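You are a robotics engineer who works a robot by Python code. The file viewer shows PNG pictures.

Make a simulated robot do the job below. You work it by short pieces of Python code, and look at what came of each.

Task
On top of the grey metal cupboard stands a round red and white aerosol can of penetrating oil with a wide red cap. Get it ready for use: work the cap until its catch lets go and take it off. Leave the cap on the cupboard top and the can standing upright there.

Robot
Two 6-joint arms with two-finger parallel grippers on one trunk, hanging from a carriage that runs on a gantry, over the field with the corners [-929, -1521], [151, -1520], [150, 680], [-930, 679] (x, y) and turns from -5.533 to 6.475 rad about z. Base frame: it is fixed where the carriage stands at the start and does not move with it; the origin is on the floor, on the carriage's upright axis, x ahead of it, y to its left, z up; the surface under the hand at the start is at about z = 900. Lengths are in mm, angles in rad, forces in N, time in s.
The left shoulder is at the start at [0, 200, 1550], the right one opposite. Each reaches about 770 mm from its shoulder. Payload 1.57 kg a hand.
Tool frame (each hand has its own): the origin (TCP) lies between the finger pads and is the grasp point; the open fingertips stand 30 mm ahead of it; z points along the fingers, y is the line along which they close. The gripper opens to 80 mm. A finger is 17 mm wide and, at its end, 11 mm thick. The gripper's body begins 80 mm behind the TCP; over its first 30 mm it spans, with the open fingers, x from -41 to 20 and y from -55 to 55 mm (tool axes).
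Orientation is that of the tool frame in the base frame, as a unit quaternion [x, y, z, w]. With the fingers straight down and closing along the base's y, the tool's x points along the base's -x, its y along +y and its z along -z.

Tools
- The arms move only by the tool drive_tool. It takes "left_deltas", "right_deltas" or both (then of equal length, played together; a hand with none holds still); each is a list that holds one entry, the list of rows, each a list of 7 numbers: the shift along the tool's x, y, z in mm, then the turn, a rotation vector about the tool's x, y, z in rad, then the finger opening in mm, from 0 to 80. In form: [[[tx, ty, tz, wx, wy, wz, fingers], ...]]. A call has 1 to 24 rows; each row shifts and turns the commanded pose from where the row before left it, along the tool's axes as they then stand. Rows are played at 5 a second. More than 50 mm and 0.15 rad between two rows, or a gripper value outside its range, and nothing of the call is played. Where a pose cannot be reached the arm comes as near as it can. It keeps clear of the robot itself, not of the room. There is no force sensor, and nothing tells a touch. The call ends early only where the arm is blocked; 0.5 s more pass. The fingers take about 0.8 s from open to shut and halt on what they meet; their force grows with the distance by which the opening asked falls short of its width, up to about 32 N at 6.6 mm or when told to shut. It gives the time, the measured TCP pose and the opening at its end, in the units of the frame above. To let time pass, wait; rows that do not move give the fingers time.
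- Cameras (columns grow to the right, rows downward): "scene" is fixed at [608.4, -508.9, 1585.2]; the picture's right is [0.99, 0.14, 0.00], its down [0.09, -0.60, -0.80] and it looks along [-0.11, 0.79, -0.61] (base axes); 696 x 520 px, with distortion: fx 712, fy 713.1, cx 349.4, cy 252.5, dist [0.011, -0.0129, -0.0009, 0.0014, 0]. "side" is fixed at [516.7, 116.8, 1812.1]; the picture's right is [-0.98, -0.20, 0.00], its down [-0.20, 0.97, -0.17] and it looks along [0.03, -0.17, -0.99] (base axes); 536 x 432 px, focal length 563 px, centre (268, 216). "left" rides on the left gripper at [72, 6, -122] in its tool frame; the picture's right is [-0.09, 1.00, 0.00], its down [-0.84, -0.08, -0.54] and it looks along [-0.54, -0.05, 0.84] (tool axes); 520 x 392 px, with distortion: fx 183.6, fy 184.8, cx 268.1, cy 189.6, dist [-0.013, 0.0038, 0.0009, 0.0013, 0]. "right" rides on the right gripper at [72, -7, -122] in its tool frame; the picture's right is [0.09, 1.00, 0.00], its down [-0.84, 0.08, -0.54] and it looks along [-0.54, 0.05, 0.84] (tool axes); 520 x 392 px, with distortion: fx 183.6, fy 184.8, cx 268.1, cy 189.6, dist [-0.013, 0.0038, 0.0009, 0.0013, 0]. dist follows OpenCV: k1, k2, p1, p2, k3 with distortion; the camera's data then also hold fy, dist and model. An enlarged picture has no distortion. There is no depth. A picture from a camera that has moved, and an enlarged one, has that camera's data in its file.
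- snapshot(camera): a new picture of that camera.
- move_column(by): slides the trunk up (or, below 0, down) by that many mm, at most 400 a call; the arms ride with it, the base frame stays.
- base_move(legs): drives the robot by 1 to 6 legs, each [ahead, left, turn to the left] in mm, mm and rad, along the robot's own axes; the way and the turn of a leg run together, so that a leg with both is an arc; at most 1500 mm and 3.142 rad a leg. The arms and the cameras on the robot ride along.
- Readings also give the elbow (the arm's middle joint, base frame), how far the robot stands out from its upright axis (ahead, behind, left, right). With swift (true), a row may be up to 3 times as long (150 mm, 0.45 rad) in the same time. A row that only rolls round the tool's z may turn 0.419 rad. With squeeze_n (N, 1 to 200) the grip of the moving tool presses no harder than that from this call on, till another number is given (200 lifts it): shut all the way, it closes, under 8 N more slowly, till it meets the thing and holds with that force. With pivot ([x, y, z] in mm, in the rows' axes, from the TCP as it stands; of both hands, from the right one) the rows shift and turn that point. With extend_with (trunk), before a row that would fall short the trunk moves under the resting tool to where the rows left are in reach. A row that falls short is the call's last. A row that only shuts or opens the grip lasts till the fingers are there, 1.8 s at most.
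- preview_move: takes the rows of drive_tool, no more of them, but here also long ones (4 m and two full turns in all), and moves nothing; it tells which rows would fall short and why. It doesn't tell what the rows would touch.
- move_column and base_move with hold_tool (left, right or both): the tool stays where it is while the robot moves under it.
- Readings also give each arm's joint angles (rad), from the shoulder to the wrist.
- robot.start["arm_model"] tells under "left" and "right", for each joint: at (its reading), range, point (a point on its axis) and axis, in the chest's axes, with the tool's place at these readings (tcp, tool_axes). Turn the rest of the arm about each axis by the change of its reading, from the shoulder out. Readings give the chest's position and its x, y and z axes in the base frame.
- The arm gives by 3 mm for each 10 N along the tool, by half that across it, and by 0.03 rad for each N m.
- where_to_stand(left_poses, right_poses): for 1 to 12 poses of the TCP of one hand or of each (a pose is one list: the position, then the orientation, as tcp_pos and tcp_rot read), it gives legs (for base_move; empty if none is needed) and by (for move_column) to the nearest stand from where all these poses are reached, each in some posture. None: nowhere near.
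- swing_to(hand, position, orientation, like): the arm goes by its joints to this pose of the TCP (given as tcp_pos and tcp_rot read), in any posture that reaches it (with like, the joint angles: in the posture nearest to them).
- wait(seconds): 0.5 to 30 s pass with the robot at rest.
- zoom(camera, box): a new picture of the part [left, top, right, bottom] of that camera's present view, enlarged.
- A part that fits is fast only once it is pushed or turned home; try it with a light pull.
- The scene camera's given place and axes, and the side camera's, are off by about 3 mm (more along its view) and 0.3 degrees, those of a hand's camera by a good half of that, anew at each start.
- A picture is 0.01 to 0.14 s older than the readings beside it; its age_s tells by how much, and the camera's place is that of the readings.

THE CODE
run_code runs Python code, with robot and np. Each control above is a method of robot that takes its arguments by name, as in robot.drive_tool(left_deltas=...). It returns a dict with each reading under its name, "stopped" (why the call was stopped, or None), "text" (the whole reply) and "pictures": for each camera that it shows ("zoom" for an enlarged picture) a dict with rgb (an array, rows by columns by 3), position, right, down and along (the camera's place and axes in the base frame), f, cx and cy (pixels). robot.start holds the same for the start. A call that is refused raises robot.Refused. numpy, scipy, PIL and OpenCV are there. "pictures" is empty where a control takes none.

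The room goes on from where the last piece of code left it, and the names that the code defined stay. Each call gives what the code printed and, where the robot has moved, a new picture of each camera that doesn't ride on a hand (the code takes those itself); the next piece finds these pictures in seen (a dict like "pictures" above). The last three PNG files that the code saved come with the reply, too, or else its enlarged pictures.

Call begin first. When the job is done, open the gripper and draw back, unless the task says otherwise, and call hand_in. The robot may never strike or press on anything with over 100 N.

Request:
begin()

```text
The code runs in /workdir/runs/start0.
clock: 0.0
left_tcp_pos: [520.1, 199.1, 1173.9]
left_tcp_rot: [0.0, 0.877, 0.0, 0.481]
left_finger_gap: 80.1
left_joint angles: [0.0, 0.208, 0.0, 1.653, 0.0, -0.859, -0.002]
left_elbow: [94.3, 200.9, 1261.2]
right_tcp_pos: [520.2, -200.2, 1200.0]
right_tcp_rot: [0.0, 0.876, 0.0, 0.482]
right_finger_gap: 79.9
right_joint angles: [0.0, 0.225, 0.0, 1.74, 0.0, -0.96, 0.0]
right_elbow: [100.7, -201.9, 1263.0]
trunk travel left (down, up): [-549.0, 87.0]
robot x, y, heading: [4.9, -1.6, -0.001]
stands out: [550.0, 94.0, 263.0, 263.0]
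chest position: [0.8, -0.2, 1549.4]
chest axes: [[1.0, 0.0, 0.0], [0.0, 1.0, 0.0], [0.0, 0.0, 1.0]]
at 0 s; pictures: scene, side
```

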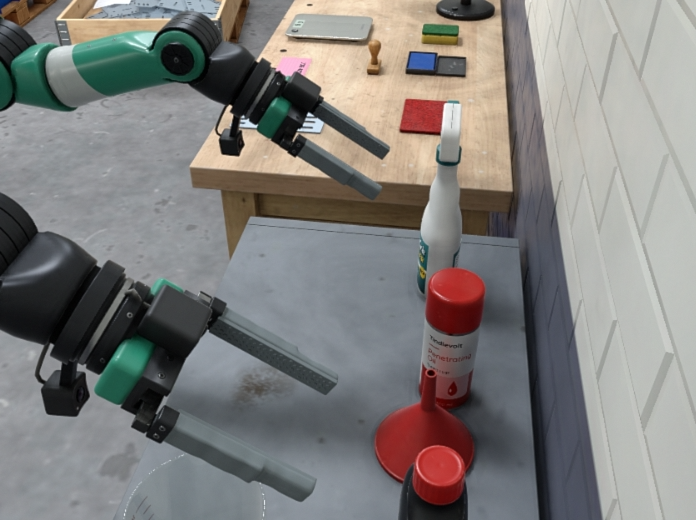

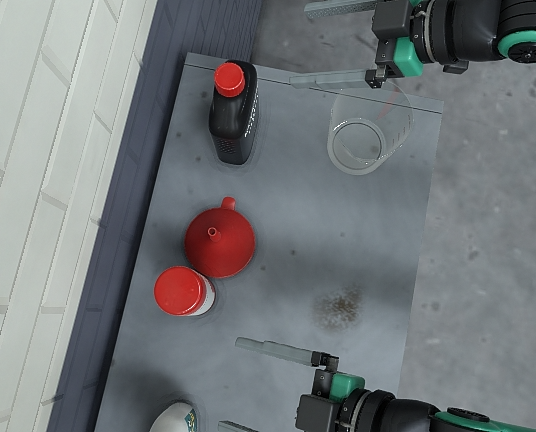

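```python
import numpy as np, cv2
from PIL import Image
print(robot.start.keys())
print(robot.start['arm_model'])
for k,v in robot.start['pictures'].items():
    print(k,{a:b for a,b in v.items() if a!='rgb'})
z=robot.zoom(camera='scene',box=[380,250,540,430])
print({a:b for a,b in z['pictures']['zoom'].items() if a!='rgb'})
Z1=z['pictures']['zoom']
Image.fromarray(Z1['rgb']).save('z1.png')
z=robot.zoom(camera='side',box=[130,190,280,340])
Z2=z['pictures']['zoom']
print({a:b for a,b in z['pictures']['zoom'].items() if a!='rgb'})
Image.fromarray(Z2['rgb']).save('z2.png')
L=robot.snapshot(camera='left')['pictures']['left'];R=robot.snapshot(camera='right')['pictures']['right']
Image.fromarray(np.hstack([L['rgb'],R['rgb']])).save('h.png')
```

```text
dict_keys(['stopped', 'text', 'clock', 'left_tcp_pos', 'left_tcp_rot', 'left_finger_gap', 'left_joint angles', 'left_elbow', 'right_tcp_pos', 'right_tcp_rot', 'right_finger_gap', 'right_joint angles', 'right_elbow', 'trunk travel left (down, up)', 'robot x, y, heading', 'stands out', 'chest position', 'chest axes', 'pictures', 'arm_model'])
{'left': {'at': [0.0, 0.20735, 0.0, 1.65265, 0.0007, -0.8587, -0.00122], 'range': [[-1.8675, 1.8675], [-1.15192, 2.16421], [0.0, 0.0], [0.03491, 2.56563], [-2.86234, 2.86234], [-0.95993, 2.00713], [-3.00197, 3.00197]], 'point': [[0.0, 199.6, 95.2], [0.0, 199.6, 0.0], [18.7, 199.6, -88.9], [95.0, 199.6, -289.5], [176.7, 199.6, -300.1], [329.9, 199.6, -254.5], [388.9, 199.6, -292.3]], 'axis': [[0.0, 0.0, 1.0], [0.0, -1.0, 0.0], [0.0, 0.0, 0.0], [0.0, -1.0, 0.0], [-0.9585, 0.0, -0.2851], [-0.0001, -1.0, 0.0006], [-0.8421, 0.0004, 0.5393]], 'slides': [False, False, False, False, False, False, False], 'tcp': [519.4, 199.5, -375.9], 'tool_axes': [[-0.5393, 0.0007, -0.8421], [0.0007, 1.0, 0.0004],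 [0.8421, -0.0004, -0.5393]]}, 'right': {'at': [0.0, 0.22445, 0.0, 1.74027, -0.00017, -0.95993, 0.00017], 'range': [[-1.8675, 1.8675], [-1.15192, 2.16421], [0.0, 0.0], [0.03491, 2.56563], [-2.86234, 2.86234], [-0.95993, 2.00713], [-3.00197, 3.00197]], 'point': [[0.0, -199.6, 95.2], [0.0, -199.6, 0.0], [20.2, -199.6, -88.6], [100.0, -199.6, -287.8], [182.3, -199.6, -289.8], [329.9, -199.6, -228.5], [389.0, -199.6, -266.0]], 'axis': [[0.0, 0.0, -1.0], [0.0, -1.0, 0.0], [0.0, 0.0, 0.0], [0.0, -1.0, 0.0], [0.9234, 0.0, 0.3838], [-0.0001, -1.0, 0.0002], [0.8441, -0.0002, -0.5363]], 'slides': [False, False, False, False, False, False, False], 'tcp': [519.8, -199.6, -349.1], 'tool_axes': [[-0.5363, 0.0001, -0.8441], [0.0002, 1.0, 0.0], [0.8441, -0.0002, -0.5363]]}}
scene {'position': array([ 608.4, -508.9, 1585.2]), 'right': array([0.9896, 0.1436, 0.    ]), 'down': array([ 0.0869, -0.5991, -0.796 ]), 'along': array([-0.1143,  0.7877, -0.6054]), 'f': 712.0, 'cx': 349.4, 'cy': 252.5, 'fy': 713.1, 'dist': array([ 0.011 , -0.0129, -0.0009,  0.0014,  0.    ]), 'model': 'radial', 'age_s': 0.052}
right {'position': array([ 378.6, -208.2, 1203.3]), 'right': array([-0.0487,  0.9958, -0.0781]), 'down': array([-0.0094,  0.0778,  0.997 ]), 'along': array([0.9988, 0.0493, 0.0056]), 'f': 183.6, 'cx': 268.1, 'cy': 189.6, 'fy': 184.8, 'dist': array([-0.013 ,  0.0038,  0.0009,  0.0013,  0.    ]), 'model': 'radial', 'age_s': 0.023}
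left {'position': array([ 377.5,  205.7, 1179.4]), 'right': array([0.0513, 0.9957, 0.0772]), 'down': array([-0.006 , -0.0771,  0.9971]), 'along': array([ 0.9987, -0.0516,  0.002 ]), 'f': 183.6, 'cx': 268.1, 'cy': 189.6, 'fy': 184.8, 'dist': array([-0.013 ,  0.0038,  0.0009,  0.0013,  0.    ]), 'model': 'radial', 'age_s': 0.049}
side {'position': array([ 516.7,  116.8, 1812.1]), 'right': array([-0.9796, -0.2009,  0.    ]), 'down': array([-0.1979,  0.9651, -0.1716]), 'along': array([ 0.0345, -0.1681, -0.9852]), 'f': 563.0, 'cx': 268.0, 'cy': 216.0, 'age_s': 0.05}
{'position': array([ 608.4, -508.9, 1585.2]), 'right': array([0.9896, 0.1436, 0.    ]), 'down': array([ 0.0869, -0.5991, -0.796 ]), 'along': array([-0.1143,  0.7877, -0.6054]), 'f': 2049.5, 'cx': 30.1, 'cy': 7.1, 'age_s': 0.052}
{'position': array([ 516.7,  116.8, 1812.1]), 'right': array([-0.9796, -0.2009,  0.    ]), 'down': array([-0.1979,  0.9651, -0.1716]), 'along': array([ 0.0345, -0.1681, -0.9852]), 'f': 1621.4, 'cx': 449.4, 'cy': 74.9, 'age_s': 0.05}
at 0 s; pictures: z1.png, z2.png, h.png
```

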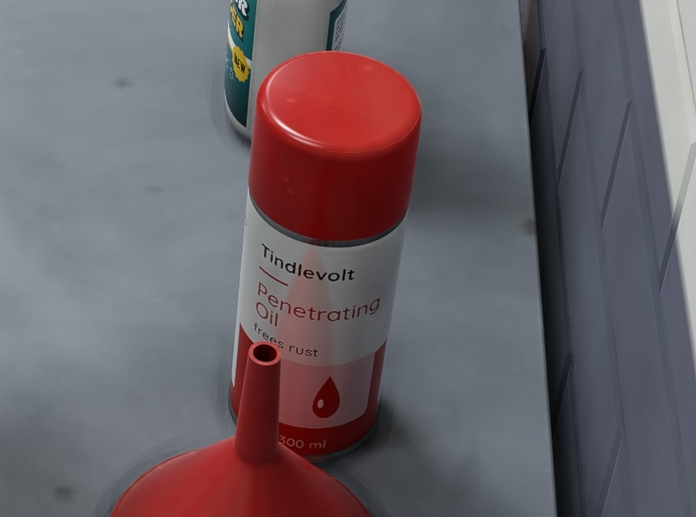

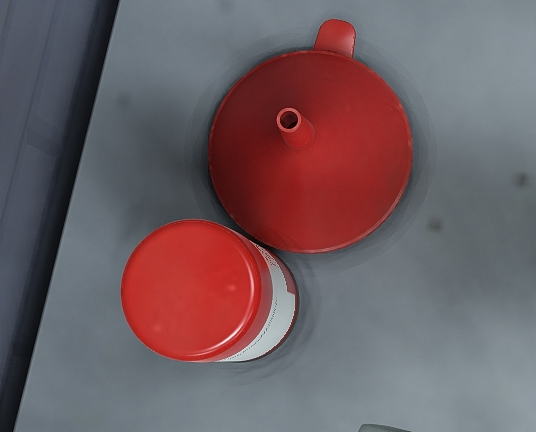

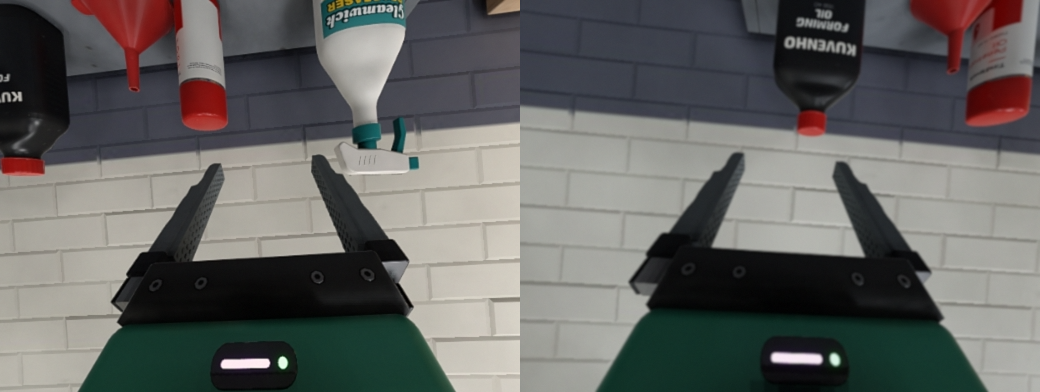

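```python
def ray(P,u,v):
    f=P['f'];fy=P.get('fy',f)
    if 'dist' in P:
        K=np.array([[f,0,P['cx']],[0,fy,P['cy']],[0,0,1]])
        x,y=cv2.undistortPoints(np.array([[[u,v]]],float),K,np.array(P['dist']))[0,0]
    else: x,y=(u-P['cx'])/f,(v-P['cy'])/fy
    d=np.array(P['along'])+x*np.array(P['right'])+y*np.array(P['down'])
    return np.array(P['position']),d/np.linalg.norm(d)
def tri(*rs):
    A=np.zeros((3,3));b=np.zeros(3)
    for o,d in rs:
        M=np.eye(3)-np.outer(d,d);A+=M;b+=M@o
    p=np.linalg.solve(A,b)
    return p,[round(np.linalg.norm(np.cross(p-o,d)),1) for o,d in rs]
def onz(P,u,v,z):
    o,d=ray(P,u,v);return o+d*(z-o[2])/d[2]
def proj(P,p):
    p=np.atleast_2d(p)-np.array(P['position'])
    c=np.stack([p@np.array(P['right']),p@np.array(P['down']),p@np.array(P['along'])],1)
    f=P['f'];fy=P.get('fy',f)
    K=np.array([[f,0,P['cx']],[0,fy,P['cy']],[0,0,1]])
    return cv2.projectPoints(c,np.zeros(3),np.zeros(3),K,np.array(P.get('dist',np.zeros(5))))[0][:,0]
print('cap top',tri(ray(Z1,339,102),ray(Z2,188,290)))
print('funnel tip',tri(ray(Z1,265,352),ray(Z2,289,119)))
S=robot.start['pictures']['scene'];D=robot.start['pictures']['side']
print('oil cap',tri(ray(S,439,465),ray(D,229,77)))
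for n,p in dict(c1=(188,53),c2=(443,101),c3=(398,395),c4=(95,430),jug=(357,146),fun=(220,243),stain=(338,306),spray=(175,425)).items(): print(n,onz(D,*p,900))
for n,p in dict(c1=(250,217),c2=(518,239),stain=(260,384),spray=(440,290)).items(): print(n,onz(S,*p,900))
a=robot.zoom(camera='scene',box=[410,260,500,350])['pictures']['zoom'];Image.fromarray(a['rgb']).save('z1.png')
a=robot.zoom(camera='left',box=[150,0,260,140])['pictures']['zoom'];Image.fromarray(a['rgb'][::-1,::-1]).save('z2.png')
a=robot.zoom(camera='right',box=[400,0,520,140])['pictures']['zoom'];Image.fromarray(a['rgb'][::-1,::-1]).save('z3.png')
```

```text
cap top (array([ 638.70029201,  111.23496113, 1075.49505796]), [np.float64(0.6), np.float64(0.6)])
funnel tip (array([ 617.60743939,   20.35186376, 1028.59502195]), [np.float64(1.2), np.float64(1.2)])
oil cap (array([ 627.20764436, -168.16862586, 1127.41232718]), [np.float64(0.7), np.float64(0.7)])
c1 [ 741.91092841 -291.68128024  900.        ]
c2 [ 296.32292741 -293.75443148  900.        ]
c3 [293.34531648 197.8155159  900.        ]
c4 [742.71415102 342.97316201 900.        ]
jug [ 426.09115787 -185.87557644  900.        ]
fun [616.34266473  20.68244261 900.        ]
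stain [409.57402686  81.85213009 900.        ]
spray [623.52838342 311.02476094 900.        ]
c1 [297.37714647 456.87249671 900.        ]
c2 [745.37320392 457.8085783  900.        ]
stain [405.62717892  91.4848131  900.        ]
spray [625.45263144 310.96389675 900.        ]
at 0 s; pictures: z1.png, z2.png, z3.png
```

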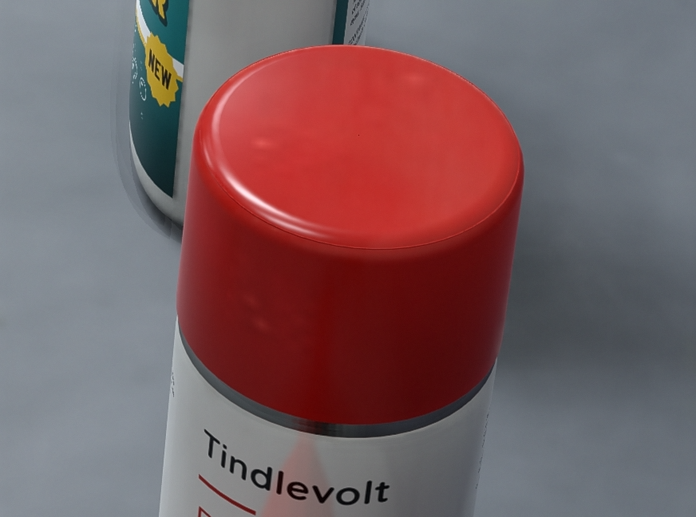

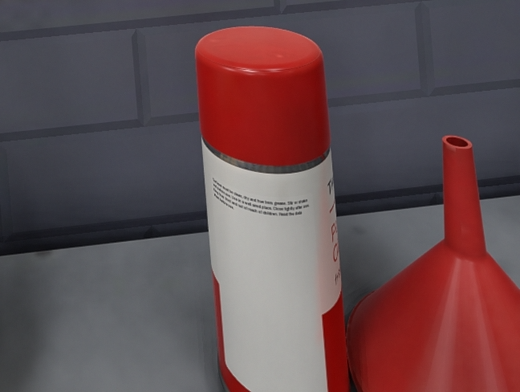

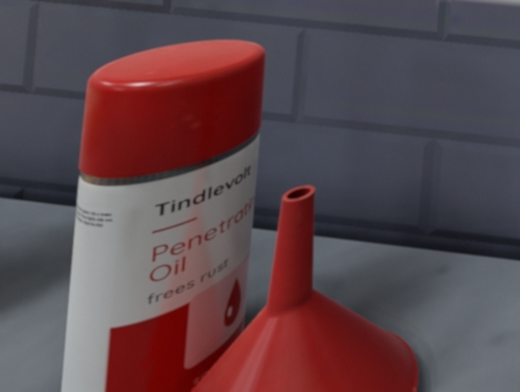

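```python
from scipy.spatial.transform import Rotation as Ro, Slerp
from scipy.optimize import least_squares
AM=robot.start['arm_model']
ST={k:v for k,v in robot.start.items()}
def upd(r,show=True):
    for k,v in r.items():
        if k not in('pictures',): ST[k]=v
    if show:
        print('stopped:',r.get('stopped'),'clock',r.get('clock'))
        for h in('left','right'):
            R=Ro.from_quat(ST[h+'_tcp_rot']).as_matrix()
            print(' ',h,np.round(ST[h+'_tcp_pos'],1),'yaw %.1f pitch %.1f ytilt %.1f'%(np.degrees(np.arctan2(-R[0,1],R[1,1])),np.degrees(np.arcsin(-R[2,2])),np.degrees(np.arcsin(R[2,1]))),'gap',ST[h+'_finger_gap'],'q',np.round(ST[h+'_joint angles'],2),'elb',np.round(ST[h+'_elbow']))
        print('  chest',ST['chest position'])
    return r
def Rt(yaw,pitch):
    a,p=np.radians(yaw),np.radians(pitch)
    z=np.array([np.cos(p)*np.cos(a),np.cos(p)*np.sin(a),-np.sin(p)]);y=np.array([-np.sin(a),np.cos(a),0])
    return np.stack([np.cross(y,z),y,z],1)
def fk(h,q):
    m=AM[h];R=np.eye(3);t=np.zeros(3);pts=[]
    for i in range(7):
        ax=np.array(m['axis'][i],float);p=np.array(m['point'][i],float)
        pts.append(R@p+t)
        if np.linalg.norm(ax)<.5: continue
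        Ri=Ro.from_rotvec(ax/np.linalg.norm(ax)*(q[i]-m['at'][i])).as_matrix()
        t=R@(p-Ri@p)+t;R=R@Ri
    return R@np.array(m['tcp'])+t,R@np.array(m['tool_axes']).T,np.array(pts)
print(fk('left',AM['left']['at'])[:2],Ro.from_quat(ST['left_tcp_rot']).as_matrix())
def ik(h,p,R,chest,q0=None,n=12):
    m=AM[h];idx=[0,1,3,4,5,6];rg=np.array(m['range'])[idx];out=[]
    rs=np.random.RandomState(0)
    for k in range(n if q0 is None else 1):
        x0=rs.uniform(rg[:,0],rg[:,1])*.8+.2*rg.mean(1) if q0 is None else np.clip(np.array(q0)[idx],rg[:,0]+1e-3,rg[:,1]-1e-3)
        def f(x):
            q=np.zeros(7);q[idx]=x;a,B,_=fk(h,q)
            return np.r_[(a+chest-p)/200,Ro.from_matrix(B@R.T).as_rotvec()]
        s=least_squares(f,x0,bounds=(rg[:,0],rg[:,1]),max_nfev=60)
        q=np.zeros(7);q[idx]=s.x
        if s.cost<1e-6 and not any(np.abs(q-o).max()<.05 for o in out): out.append(q)
    return out
def showik(h,p,y,pi,chest):
    o=ik(h,np.array(p,float),Rt(y,pi),np.array(chest,float),n=8)
    print(h,p,y,pi,chest)
    for q in o: print('    ',np.round(q,2),'elbow',np.round(fk(h,q)[2][3]+chest))
import time;t=time.time()
showik('left',(638,111,978),-15,20,(100,100,1400))
showik('left',(430,110,978),-90,20,(100,100,1400))
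showik('right',(430,110,1052),90,30,(100,100,1400))
showik('right',(430,110,1120),90,30,(100,100,1400))
showik('right',(430,110,1052),90,50,(100,100,1400))
print(time.time()-t)
```

```text
(array([ 519.4,  199.5, -375.9]), array([[-5.393e-01,  7.000e-04,  8.421e-01],
       [ 7.000e-04,  1.000e+00, -4.000e-04],
       [-8.421e-01,  4.000e-04, -5.393e-01]])) [[-0.53750462  0.          0.8432608 ]
 [ 0.          1.          0.        ]
 [-0.8432608   0.         -0.53750462]]
left (638, 111, 978) -15 20 (100, 100, 1400)
     [-0.38  0.34  0.    1.07 -0.54 -0.22  0.57] elbow [ 223.  250. 1126.]
     [-0.38  0.34  0.    1.07  2.6   0.22 -2.57] elbow [ 223.  250. 1126.]
left (430, 110, 978) -90 20 (100, 100, 1400)
     [ 0.07  0.23  0.    1.24 -1.92  1.6   1.45] elbow [ 200.  306. 1112.]
right (430, 110, 1052) 90 30 (100, 100, 1400)
     [-0.04  0.22  0.    1.72 -2.08  1.71  1.91] elbow [ 199.  -95. 1112.]
right (430, 110, 1120) 90 30 (100, 100, 1400)
     [-0.04  0.3   0.    1.9  -2.03  1.84  2.15] elbow [ 221.  -94. 1120.]
right (430, 110, 1052) 90 50 (100, 100, 1400)
     [-0.19  0.3   0.    1.86 -2.41  1.9   2.1 ] elbow [ 220.  -76. 1121.]
4.133508205413818
at 0 s; pictures: none, as the robot has not moved
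```

```python
def cur(h): return np.array(ST[h+'_tcp_pos'],float),Ro.from_quat(ST[h+'_tcp_rot']).as_matrix()
GR={'left':80,'right':80}
def mkrows(p0,R0,p1,R1,g,step=25,astep=0.1,n=None):
    p1=np.array(p1,float)
    rv=Ro.from_matrix(R0.T@R1).as_rotvec()
    if n is None: n=max(1,int(np.ceil(max(np.linalg.norm(p1-p0)/step,np.linalg.norm(rv)/astep))))
    rows=[];R=R0.copy()
    for i in range(n):
        rows.append([float(x) for x in np.r_[R.T@((p1-p0)/n),rv/n,g]])
        R=R@Ro.from_rotvec(rv/n).as_matrix()
    return rows
def play(h,rows,show=True,**kw):
    for i in range(0,len(rows),24):
        r=robot.drive_tool(**{h+'_deltas':[rows[i:i+24]]},**kw)
        upd(r,show and (i+24>=len(rows) or r['stopped'] is not None))
        if r['stopped']: print(r['text']);break
    return r
def goto(h,p,R=None,g=None,step=25,astep=0.1,**kw):
    p0,R0=cur(h)
    if g is not None: GR[h]=g
    return play(h,mkrows(p0,R0,p,R0 if R is None else R,GR[h],step,astep),**kw)
def prev(h,p,R):
    p0,R0=cur(h)
    print(robot.preview_move(**{h+'_deltas':[mkrows(p0,R0,p,R,GR[h])[:24]]})['text'])
prev('left',(400,60,1190),Rt(-15,20))
prev('right',(330,-170,1330),Rt(90,25))
showik('right',(330,-170,1330),90,25,(0,0,1550))
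showik('right',(380,-170,1330),60,15,(0,0,1550))
showik('left',(400,60,1190),-15,20,(0,0,1550))
```

```text
every row is in reach
right hand would fall short: row 1, 2, 3, 4, 5, 6, 7, 8, 9, 10, 11, 12, 13, 14, 15, 16 (row 1: joint 5 at its end (1 is at the shoulder); short by 9.0 mm and 0.052 rad; no clear posture reaches the last pose from here; it does with the tool turned by [0.0, -0.227, -0.471] rad about the base axes; with extend_with the robot looks for a place from which the rows are in reach)
right (330, -170, 1330) 90 25 (0, 0, 1550)
right (380, -170, 1330) 60 15 (0, 0, 1550)
     [ 0.53  0.26  0.    1.99 -1.77  1.74  2.23] elbow [  96. -255. 1266.]
left (400, 60, 1190) -15 20 (0, 0, 1550)
     [-0.41 -0.19  0.    1.99 -0.25 -0.6   0.26] elbow [ -21.  209. 1246.]
at 0 s; pictures: scene, side
```

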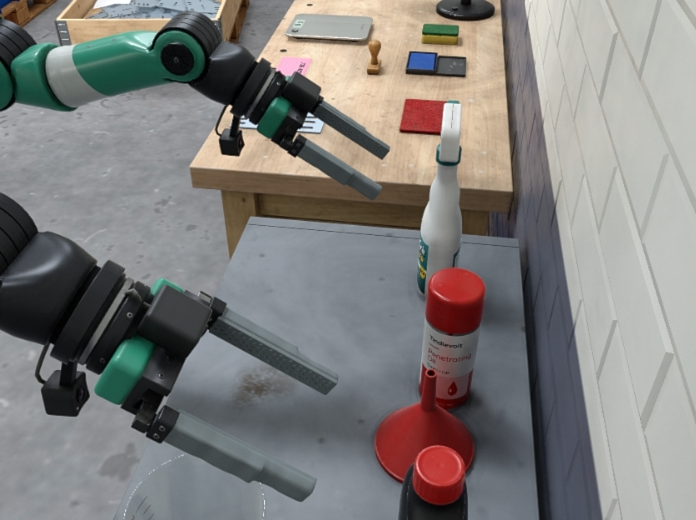

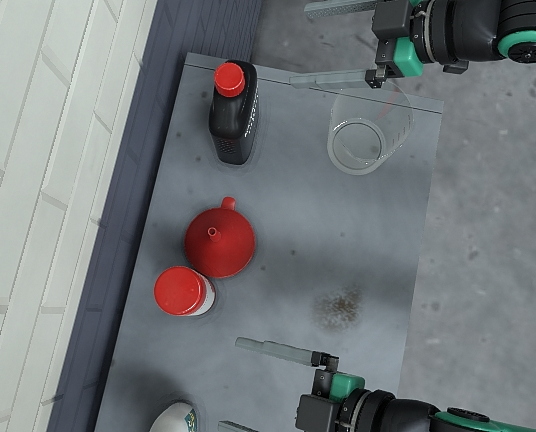

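```python
CAN=np.array([638.7,111.2])
G=np.r_[CAN,982.]
Rg=Rt(-35,20)
pre=G-110*Rg[:,2]
print(pre)
ch=(100,60,1400)
showik('left',G,-35,20,ch)
showik('left',pre,-35,20,ch)
showik('left',(480,130,1000),-60,20,ch)
showik('left',(450,90,982),-90,20,ch)
showik('right',(450,90,1052),90,30,ch)
showik('right',(430,-60,1150),80,25,ch)
showik('left',pre-[100,60,-150]+[0,0,20],-35,20,(0,0,1550))
```

```text
[ 554.02737555  170.48840992 1019.62221577]
left [638.7 111.2 982. ] -35 20 (100, 60, 1400)
     [-0.07  0.37  0.    1.05 -1.98  0.55  1.84] elbow [ 239.  249. 1129.]
     [-0.07  0.37  0.    1.05  1.16 -0.55 -1.3 ] elbow [ 239.  249. 1129.]
left [ 554.02737555  170.48840992 1019.62221577] -35 20 (100, 60, 1400)
     [ 0.11  0.04  0.    1.66 -2.18  0.86  2.09] elbow [ 145.  265. 1099.]
     [ 0.11  0.04  0.    1.66  0.96 -0.86 -1.05] elbow [ 145.  265. 1099.]
left (480, 130, 1000) -60 20 (100, 60, 1400)
     [ 0.19  0.03  0.    1.59 -1.95  1.28  1.74] elbow [ 142.  268. 1098.]
left (450, 90, 982) -90 20 (100, 60, 1400)
     [ 0.12  0.31  0.    1.14 -1.93  1.64  1.41] elbow [ 223.  274. 1121.]
right (450, 90, 1052) 90 30 (100, 60, 1400)
     [-0.1   0.29  0.    1.61 -2.1   1.65  1.91] elbow [ 218. -128. 1119.]
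right (430, -60, 1150) 80 25 (100, 60, 1400)
     [ 0.39  0.29  0.    1.99 -1.79  2.01  2.18] elbow [ 209. -184. 1119.]
left [ 454.02737555  110.48840992 1189.62221577] -35 20 (0, 0, 1550)
     [ 0.11  0.04  0.    1.75 -2.23  0.91  2.18] elbow [  46.  205. 1249.]
     [ 0.11  0.04  0.    1.75  0.91 -0.91 -0.96] elbow [  46.  205. 1249.]
at 0 s; pictures: none, as the robot has not moved
```

```python
print('jug top',tri(ray(S,195,505),ray(D,370,122)))
upd(robot.move_column(by=60))
upd(robot.base_move(legs=[[-150,0,0]]))
c=np.array(ST['chest position'])
def swing(h,p,R,like):
    return upd(robot.swing_to(hand=h,position=[float(x) for x in p],orientation=[float(x) for x in Ro.from_matrix(R).as_quat()],like=[float(x) for x in like]))
pr=c+np.array([370,-190,-240.])
o=ik('right',pr,Rt(60,18),c);print(o)
if o: swing('right',pr,Rt(60,18),[q for q in o if q[5]>0][0])
pl=c+np.array([440,120,-360.])
o=ik('left',pl,Rt(-35,20),c);print(o)
if o: swing('left',pl,Rt(-35,20),[q for q in o if q[5]>0][0])
```

```text
jug top (array([ 427.52429836, -176.96038785, 1044.29300033]), [np.float64(1.0), np.float64(1.0)])
stopped: None clock 1.4
  left [ 519.4  199.6 1233.7] yaw -0.2 pitch 32.6 ytilt -0.0 gap 80.1 q [ 0.    0.21  0.    1.65  0.   -0.86 -0.  ] elb [  92.  198. 1319.]
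  right [ 518.7 -199.9 1259.2] yaw -0.0 pitch 32.5 ytilt 0.0 gap 79.9 q [ 0.    0.22  0.    1.74  0.   -0.96  0.  ] elb [ 104. -201. 1320.]
  chest [0.0, -0.2, 1609.7]
stopped: None clock 2.9
  left [ 375.2  198.8 1233.7] yaw -0.2 pitch 32.6 ytilt -0.0 gap 80.1 q [ 0.    0.21  0.    1.65  0.   -0.86 -0.  ] elb [ -48.  198. 1319.]
  right [ 374.3 -200.8 1259.7] yaw -0.2 pitch 32.4 ytilt -0.0 gap 79.9 q [ 0.    0.22  0.    1.74  0.   -0.96  0.  ] elb [ -44. -200. 1321.]
  chest [-143.3, 0.4, 1610.2]
[array([ 0.58870219,  0.25337725,  0.        ,  1.96112993, -1.78856689,
        1.80794408,  2.17809372])]
stopped: None clock 6.6
  left [ 374.7  198.8 1233.7] yaw -0.2 pitch 32.6 ytilt -0.0 gap 80.1 q [ 0.    0.21  0.    1.65  0.   -0.86 -0.  ] elb [ -50.  198. 1320.]
  right [ 227.8 -189.9 1369. ] yaw 60.0 pitch 18.1 ytilt 0.1 gap 79.9 q [ 0.58  0.26  0.    1.96 -1.79  1.8   2.18] elb [ -52. -260. 1326.]
  chest [-143.7, 0.5, 1610.2]
[array([ 1.55281100e-01, -9.10267013e-06,  0.00000000e+00,  1.79584842e+00,
       -2.21009807e+00,  9.47452361e-01,  2.15806692e+00]), array([ 1.55021276e-01,  4.95929174e-05,  0.00000000e+00,  1.79587353e+00,
        9.31406924e-01, -9.47252674e-01, -9.83453213e-01])]
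stopped: None clock 9.8
  left [ 297.4  120.3 1249.3] yaw -35.1 pitch 19.7 ytilt -0.1 gap 80.1 q [ 0.16  0.    0.    1.79 -2.2   0.95  2.15] elb [-112.  204. 1308.]
  right [ 227.9 -189.7 1369.4] yaw 59.8 pitch 17.9 ytilt -0.0 gap 79.9 q [ 0.58  0.26  0.    1.96 -1.79  1.8   2.18] elb [ -52. -260. 1326.]
  chest [-143.7, 0.4, 1610.2]
at 10 s; pictures: scene, side
```

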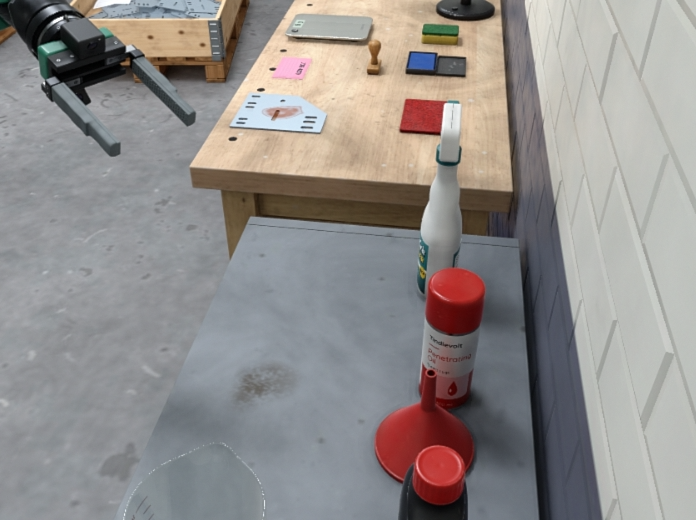

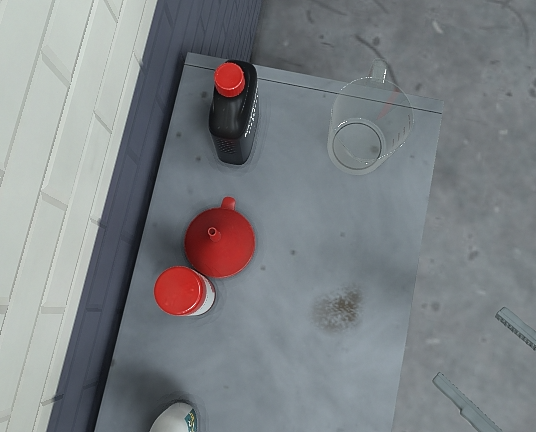

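```python
upd(robot.base_move(legs=[[240,60,0]]))
upd(robot.move_column(by=-205))
def hand_pic(h,name=None,box=None):
    P=(robot.snapshot(camera=h)['pictures'][h] if box is None else robot.zoom(camera=h,box=box)['pictures']['zoom'])
    if name: Image.fromarray(P['rgb']).save(name)
    return P
L1=hand_pic('left','l.png')
print(proj(L1,[[638.7,111.2,1075.5],[638.7,111.2,982],[638.7,111.2,900]]))
```

```text
stopped: None clock 11.7
  left [ 537.   177.7 1250.3] yaw -35.4 pitch 19.7 ytilt -0.1 gap 80.1 q [ 0.16  0.    0.    1.79 -2.2   0.95  2.15] elb [ 131.  266. 1307.]
  right [ 465.5 -132.6 1370.9] yaw 59.7 pitch 18.0 ytilt 0.1 gap 79.9 q [ 0.58  0.26  0.    1.96 -1.79  1.8   2.18] elb [ 186. -203. 1327.]
  chest [95.3, 59.4, 1609.9]
stopped: None clock 14.6
  left [ 537.5  177.9 1046.3] yaw -35.3 pitch 19.6 ytilt -0.0 gap 80.1 q [ 0.16  0.    0.    1.79 -2.2   0.95  2.15] elb [ 130.  266. 1100.]
  right [ 466.8 -131.8 1165.4] yaw 59.6 pitch 18.0 ytilt -0.0 gap 79.9 q [ 0.58  0.26  0.    1.96 -1.79  1.8   2.18] elb [ 186. -204. 1122.]
  chest [95.5, 60.4, 1404.1]
[[276.20056208 185.4429304 ]
 [270.82578144 116.25412919]
 [265.38954101  45.69111389]]
at 15 s; pictures: scene, side, l.png
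```

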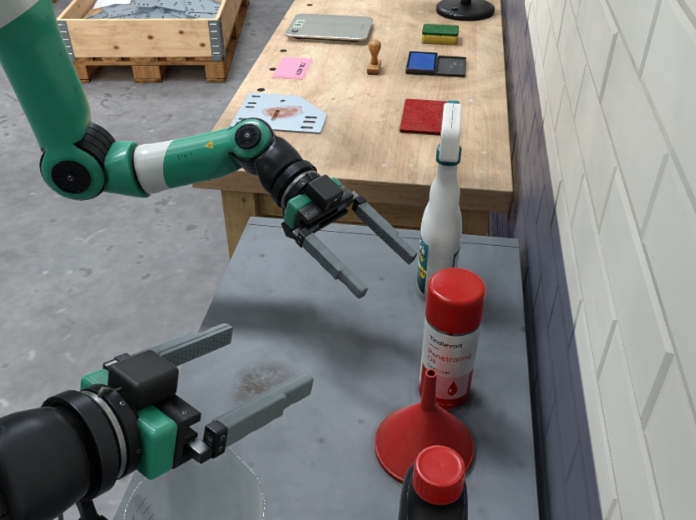

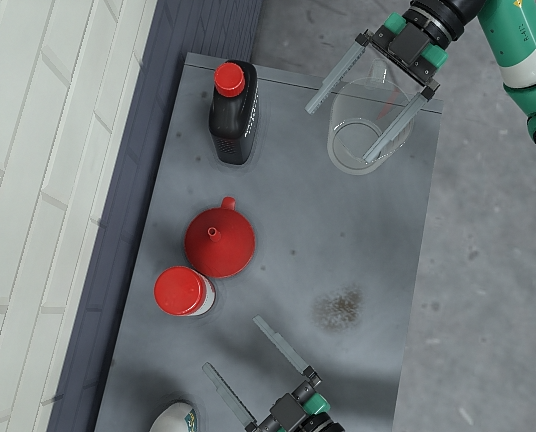

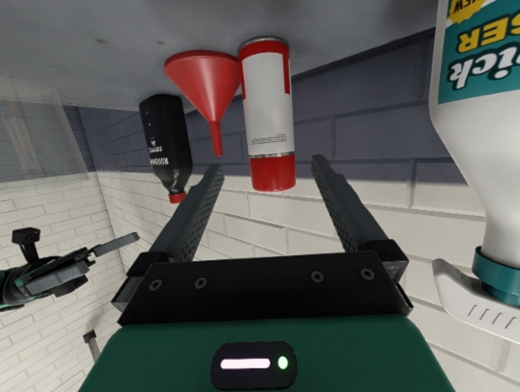

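```python
goto('left',G-85*Rg[:,2],Rg,step=15)
def overlay(P,c,r,zs,name,flip=False):
    im=P['rgb'].copy()
    th=np.linspace(0,2*np.pi,90)
    for z in zs:
        uv=proj(P,np.c_[c[0]+r*np.cos(th),c[1]+r*np.sin(th),np.full(90,z)])
        for u,v in uv:
            if abs(u)<2000 and abs(v)<2000: cv2.circle(im,(int(round(u)),int(round(v))),1,(0,255,0),-1)
    Image.fromarray(im[::-1,::-1] if flip else im).save(name)
L2=hand_pic('left',None,[150,30,410,226])
overlay(L2,CAN,32.5,[900,982,1027,1075],'l.png')
L3=hand_pic('left',None,[225,140,325,215]);Image.fromarray(L3['rgb'][::-1,::-1]).save('l2.png')
```

```text
stopped: None clock 15.9
  left [ 574.2  157.  1009.6] yaw -34.9 pitch 20.1 ytilt -0.0 gap 80.1 q [ 0.07  0.12  0.    1.51 -2.15  0.78  2.04] elb [ 165.  262. 1109.]
  right [ 466.2 -130.7 1165.4] yaw 59.7 pitch 18.0 ytilt 0.1 gap 79.9 q [ 0.58  0.26  0.    1.96 -1.79  1.8   2.18] elb [ 186. -204. 1122.]
  chest [95.8, 58.0, 1404.2]
at 16 s; pictures: scene, side, l.png, l2.png
```

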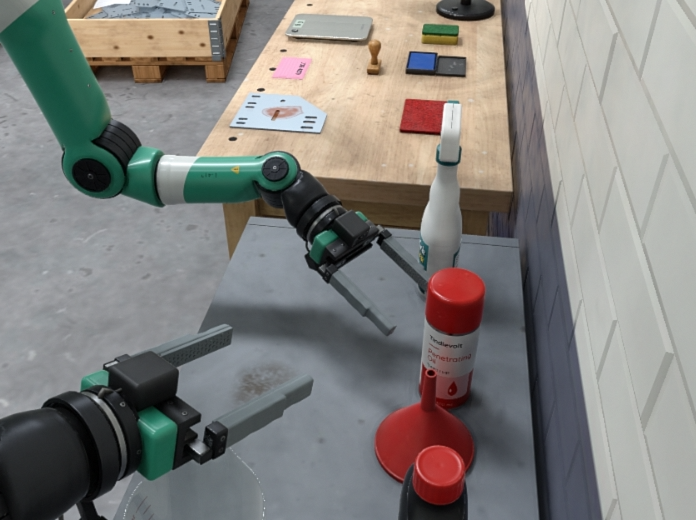

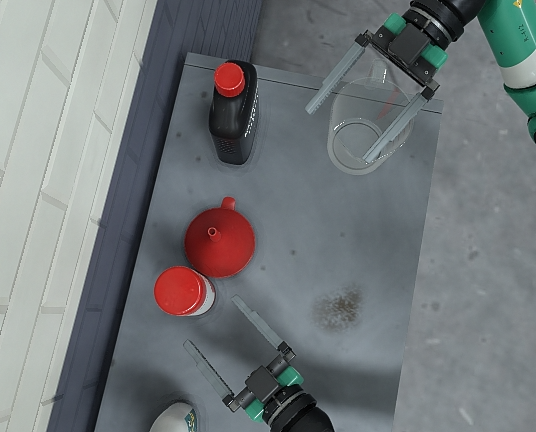

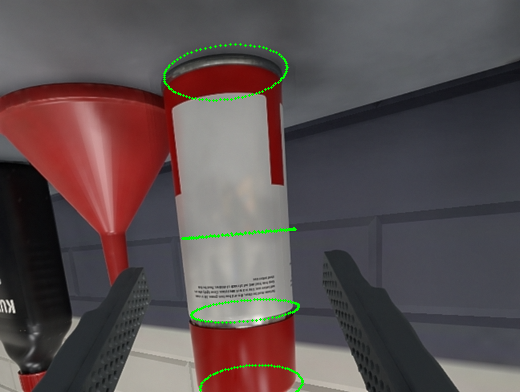

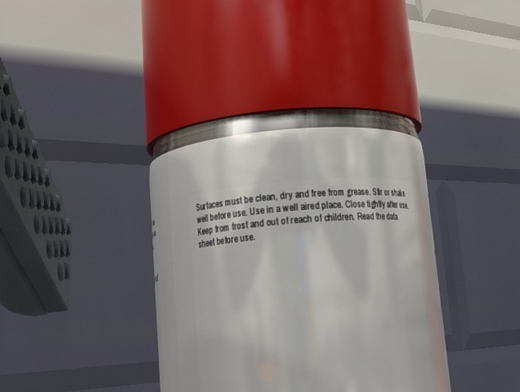

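```python
G2=G-1.3*Rg[:,1]+np.array([1.5,-1,0])
goto('left',G2,Rg,step=10)
L2=hand_pic('left',None,[110,20,430,260])
Image.fromarray(L2['rgb']).save('l.png')
a=robot.zoom(camera='side',box=[120,220,290,400])['pictures']['zoom'];Image.fromarray(a['rgb']).save('z2.png')
```

```text
stopped: None clock 18.2
  left [638.4 108.7 981.1] yaw -34.9 pitch 20.0 ytilt -0.1 gap 80.1 q [-0.07  0.39  0.    0.99 -1.92  0.53  1.78] elb [ 243.  248. 1137.]
  right [ 466.2 -130.7 1165.3] yaw 59.7 pitch 18.0 ytilt 0.1 gap 79.9 q [ 0.58  0.26  0.    1.96 -1.79  1.8   2.18] elb [ 186. -204. 1122.]
  chest [95.8, 58.0, 1404.2]
at 18 s; pictures: scene, side, l.png, z2.png
```

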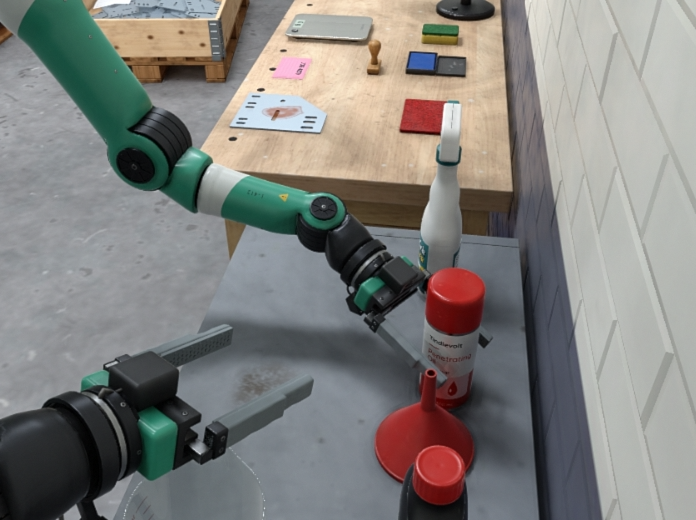

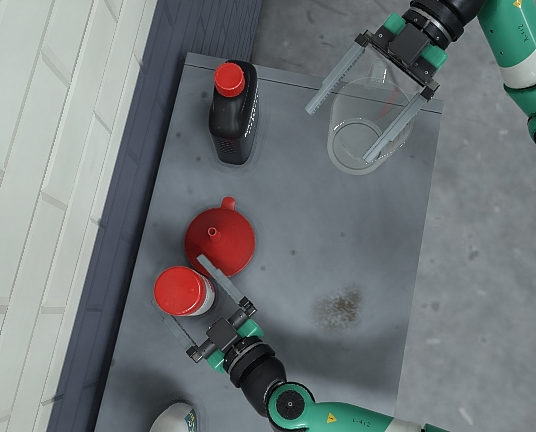

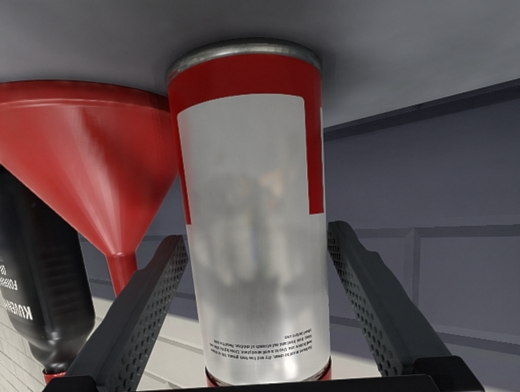

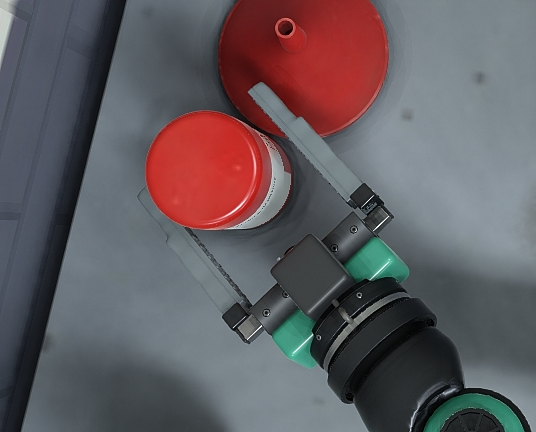

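```python
def grip(h,g,n=1,**kw):
    GR[h]=g
    return play(h,[[0,0,0,0,0,0,g]]*n,**kw)
grip('left',0,squeeze_n=8)
grip('left',0,n=2,squeeze_n=200)
PG=cur('left')
goto('left',PG[0]+[0,3,30],step=8)
L2=hand_pic('left','l.png',[110,20,430,260])
```

```text
stopped: None clock 19.8
  left [637.9 108.7 981.3] yaw -34.9 pitch 20.0 ytilt 0.0 gap 66.0 q [-0.07  0.38  0.    0.99 -1.93  0.53  1.78] elb [ 243.  248. 1137.]
  right [ 466.2 -130.8 1165.2] yaw 59.7 pitch 18.0 ytilt 0.1 gap 79.9 q [ 0.58  0.26  0.    1.96 -1.79  1.8   2.18] elb [ 186. -204. 1122.]
  chest [95.7, 57.9, 1404.2]
stopped: None clock 20.3
  left [637.9 108.7 981.3] yaw -34.9 pitch 20.0 ytilt 0.0 gap 65.7 q [-0.07  0.38  0.    0.99 -1.93  0.53  1.78] elb [ 241.  249. 1136.]
  right [ 466.2 -130.8 1165.3] yaw 59.7 pitch 18.0 ytilt 0.1 gap 79.9 q [ 0.58  0.26  0.    1.96 -1.79  1.8   2.18] elb [ 186. -204. 1122.]
  chest [95.8, 58.0, 1404.2]
stopped: None clock 21.7
  left [ 638.5  112.1 1011.1] yaw -35.1 pitch 20.0 ytilt -0.0 gap 65.7 q [-0.06  0.35  0.    1.17 -2.13  0.61  2.02] elb [ 232.  249. 1132.]
  right [ 466.1 -130.8 1165.2] yaw 59.7 pitch 18.0 ytilt 0.1 gap 79.9 q [ 0.58  0.26  0.    1.96 -1.79  1.8   2.18] elb [ 186. -204. 1122.]
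  chest [95.6, 57.9, 1404.2]
at 22 s; pictures: scene, side, l.png
```

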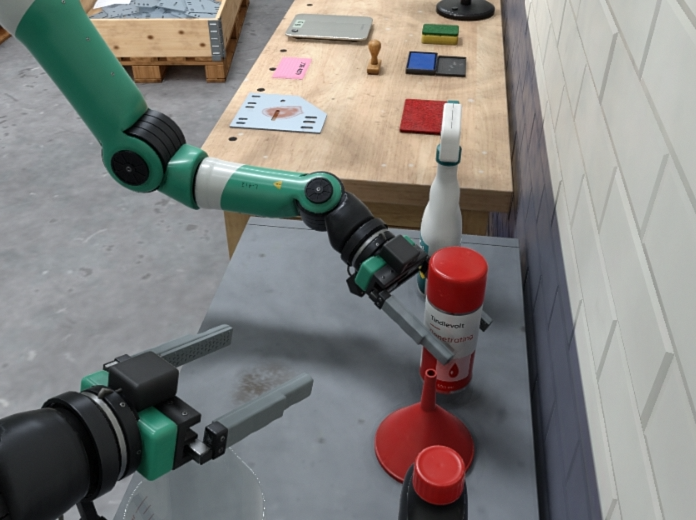

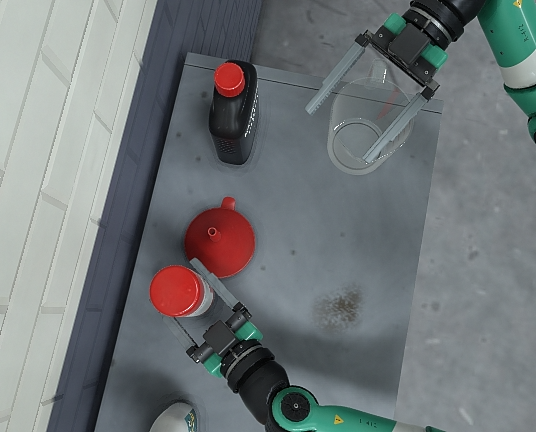

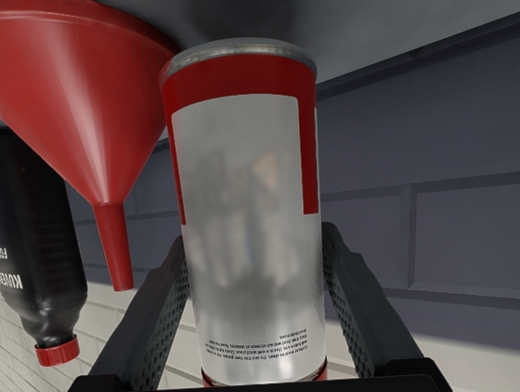

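```python
goto('left',(555,160,1011),Rt(-35,20),step=15)
goto('left',(450,110,1005),Rt(-90,20),step=15,astep=.06)
goto('left',(450,110,981.5),Rt(-90,20),step=5)
L2=hand_pic('left','l.png',[110,20,430,260])
```

```text
stopped: None clock 23.6
  left [ 555.1  161.7 1012.7] yaw -35.1 pitch 20.0 ytilt -0.0 gap 65.7 q [ 0.09  0.05  0.    1.6  -2.16  0.8   2.06] elb [ 148.  262. 1104.]
  right [ 466.  -130.8 1165.2] yaw 59.7 pitch 18.0 ytilt 0.1 gap 79.9 q [ 0.58  0.26  0.    1.96 -1.79  1.8   2.18] elb [ 186. -204. 1122.]
  chest [95.6, 57.9, 1404.2]
stopped: None clock 27.2
  left [ 450.4  109.1 1004.6] yaw -89.6 pitch 19.9 ytilt 0.2 gap 65.7 q [ 0.18  0.31  0.    1.21 -1.93  1.71  1.46] elb [ 219.  282. 1126.]
  right [ 466.3 -130.8 1165.3] yaw 59.7 pitch 18.0 ytilt 0.1 gap 79.9 q [ 0.58  0.26  0.    1.96 -1.79  1.8   2.18] elb [ 186. -204. 1122.]
  chest [95.8, 57.9, 1404.2]
stopped: None clock 28.6
  left [448.8 109.9 982. ] yaw -90.3 pitch 20.1 ytilt -0.4 gap 65.7 q [ 0.18  0.34  0.    1.07 -1.95  1.68  1.36] elb [ 230.  282. 1129.]
  right [ 466.  -130.8 1165.2] yaw 59.7 pitch 18.0 ytilt 0.1 gap 79.9 q [ 0.58  0.26  0.    1.96 -1.79  1.8   2.18] elb [ 186. -204. 1122.]
  chest [95.6, 57.9, 1404.3]
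at 29 s; pictures: scene, side, l.png
```

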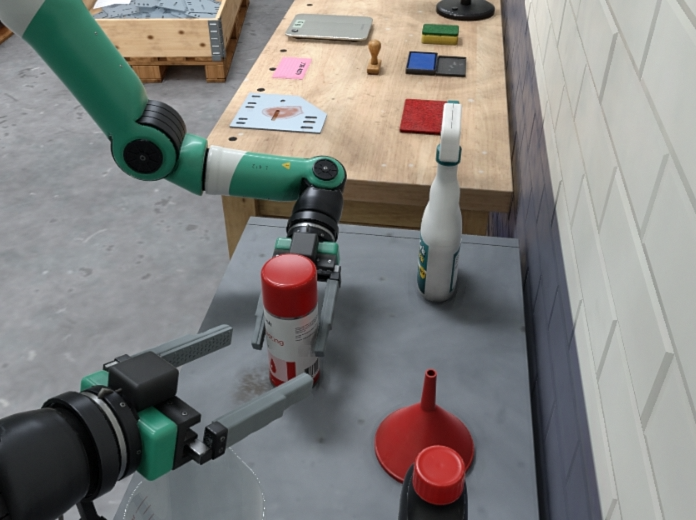

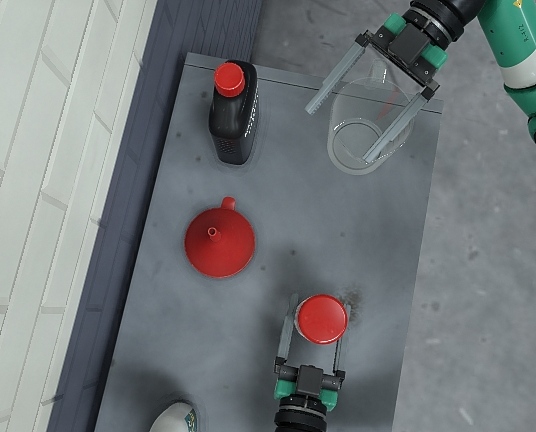

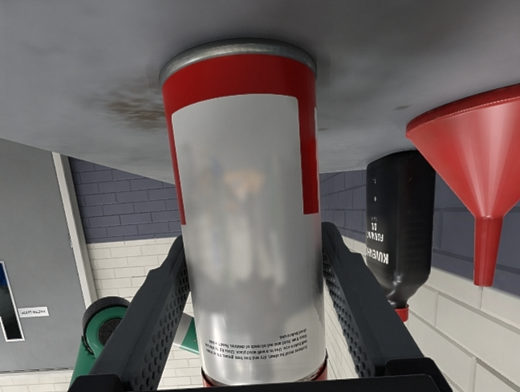

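```python
Z1=robot.zoom(camera='scene',box=[230,240,350,400])['pictures']['zoom'];Image.fromarray(Z1['rgb']).save('z1.png')
Z2=robot.zoom(camera='side',box=[270,275,375,365])['pictures']['zoom'];Image.fromarray(Z2['rgb']).save('z2.png')
Rc=Rt(90,30)
C=np.array([449,110,1054.])
prev('right',C-90*Rc[:,2],Rc)
showik('right',C-90*Rc[:,2],90,30,ST['chest position'])
showik('right',C,90,30,ST['chest position'])
showik('right',C+[0,0,70],90,30,ST['chest position'])
```

```text
every row is in reach
right [ 449.           32.05771366 1099.        ] 90 30 [95.6, 57.9, 1404.3]
     [ 0.06  0.34  0.    1.73 -2.02  1.86  1.98] elbow [ 227. -149. 1129.]
right [ 449.  110. 1054.] 90 30 [95.6, 57.9, 1404.3]
     [-0.16  0.31  0.    1.57 -2.12  1.59  1.92] elbow [ 218. -122. 1126.]
right [ 449.  110. 1124.] 90 30 [95.6, 57.9, 1404.3]
     [-0.16  0.38  0.    1.77 -2.09  1.73  2.15] elbow [ 237. -119. 1135.]
at 29 s; pictures: scene, side, z1.png, z2.png
```

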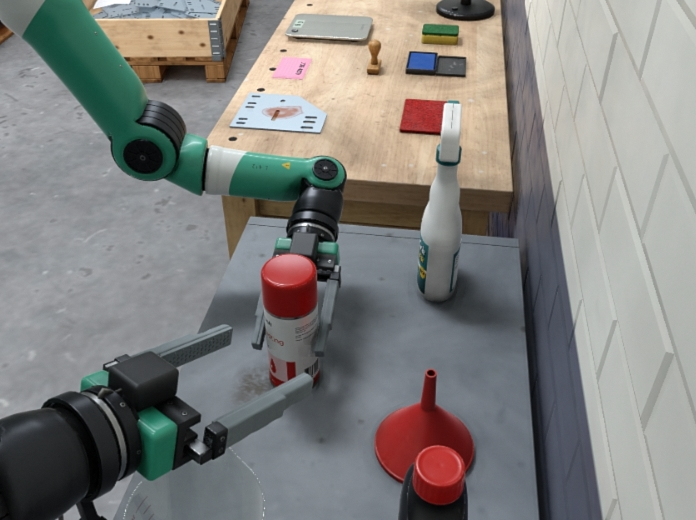

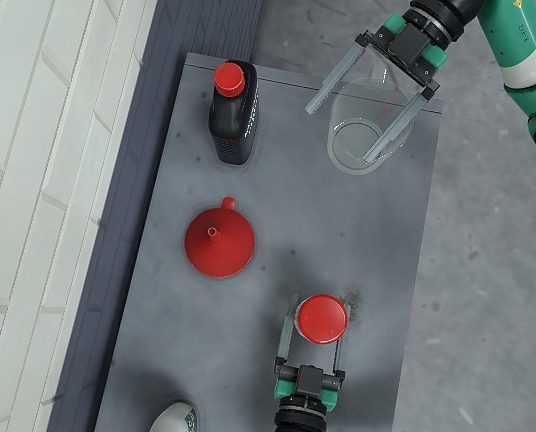

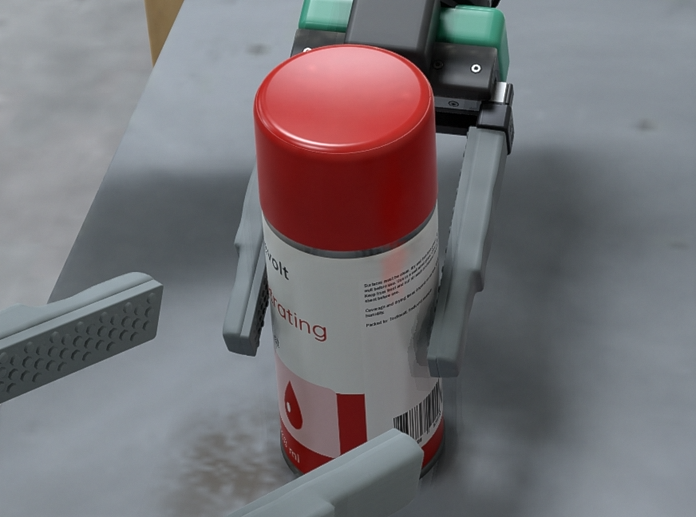

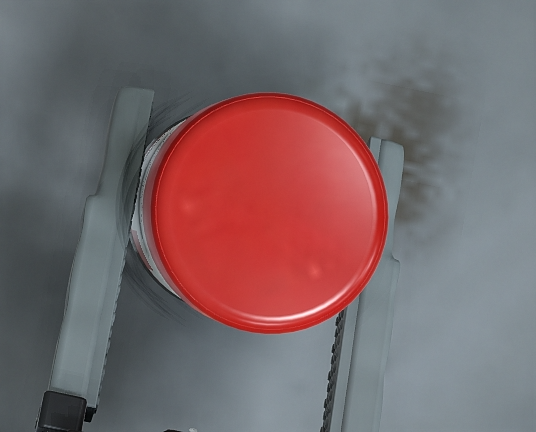

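```python
print(tri(ray(Z1,343,98),ray(Z2,271,212)))
goto('right',C-80*Rc[:,2],Rc,step=15,astep=.06)
R2=hand_pic('right',None,[150,20,410,216])
overlay(R2,(449,109),33,[1030,1077],'r.png')
```

```text
(array([ 447.21527536,  109.11171885, 1076.91360628]), [np.float64(1.2), np.float64(1.2)])
stopped: None clock 31.6
  left [449.1 109.9 982. ] yaw -90.4 pitch 20.1 ytilt -0.3 gap 65.7 q [ 0.18  0.34  0.    1.07 -1.95  1.68  1.36] elb [ 228.  282. 1131.]
  right [ 451.3   39.  1092.5] yaw 90.1 pitch 30.3 ytilt -0.1 gap 79.9 q [ 0.04  0.34  0.    1.7  -2.04  1.84  1.96] elb [ 225. -146. 1134.]
  chest [95.8, 57.9, 1404.2]
at 32 s; pictures: scene, side, r.png
```

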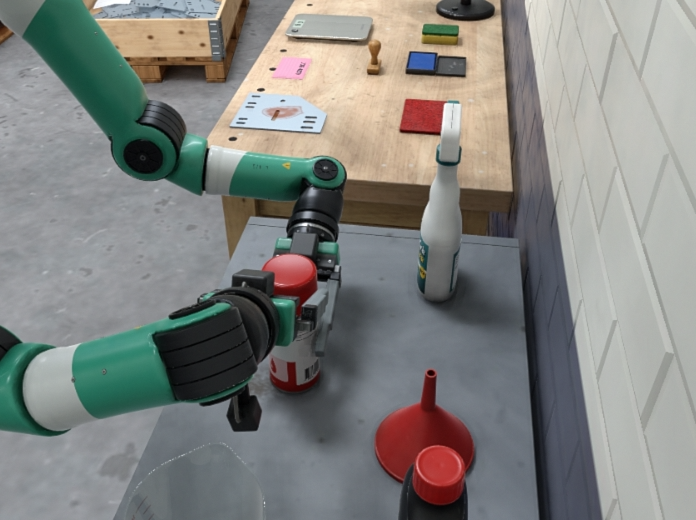

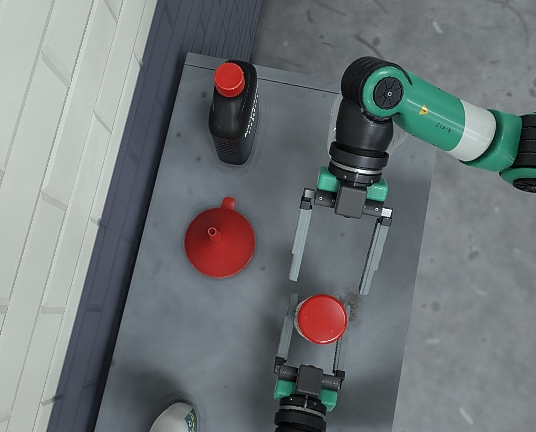

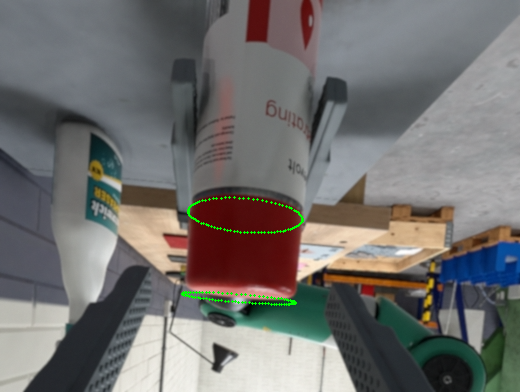

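```python
C=np.array([448.3,110,1051.])
goto('right',C,Rc,step=10)
p,R=cur('right')
if np.linalg.norm(p-C)>1.2: goto('right',C,Rc)
R2=hand_pic('right','r.png',[130,40,410,250])
Z2=robot.zoom(camera='side',box=[260,260,385,375])['pictures']['zoom'];Image.fromarray(Z2['rgb']).save('z2.png')
```

```text
stopped: None clock 34.0
  left [449.  109.9 982. ] yaw -90.4 pitch 20.2 ytilt -0.2 gap 65.7 q [ 0.18  0.34  0.    1.07 -1.95  1.68  1.36] elb [ 228.  282. 1131.]
  right [ 446.8  109.9 1051.7] yaw 89.5 pitch 29.8 ytilt -0.0 gap 79.9 q [-0.16  0.3   0.    1.57 -2.11  1.58  1.91] elb [ 217. -120. 1128.]
  chest [95.7, 57.9, 1404.2]
stopped: None clock 34.7
  left [449.  109.9 982. ] yaw -90.4 pitch 20.2 ytilt -0.2 gap 65.7 q [ 0.18  0.34  0.    1.07 -1.95  1.68  1.36] elb [ 228.  282. 1131.]
  right [ 448.7  110.6 1050.8] yaw 90.2 pitch 29.7 ytilt 0.1 gap 79.9 q [-0.16  0.31  0.    1.55 -2.11  1.59  1.9 ] elb [ 218. -123. 1128.]
  chest [95.7, 57.9, 1404.2]
at 35 s; pictures: scene, side, r.png, z2.png
```

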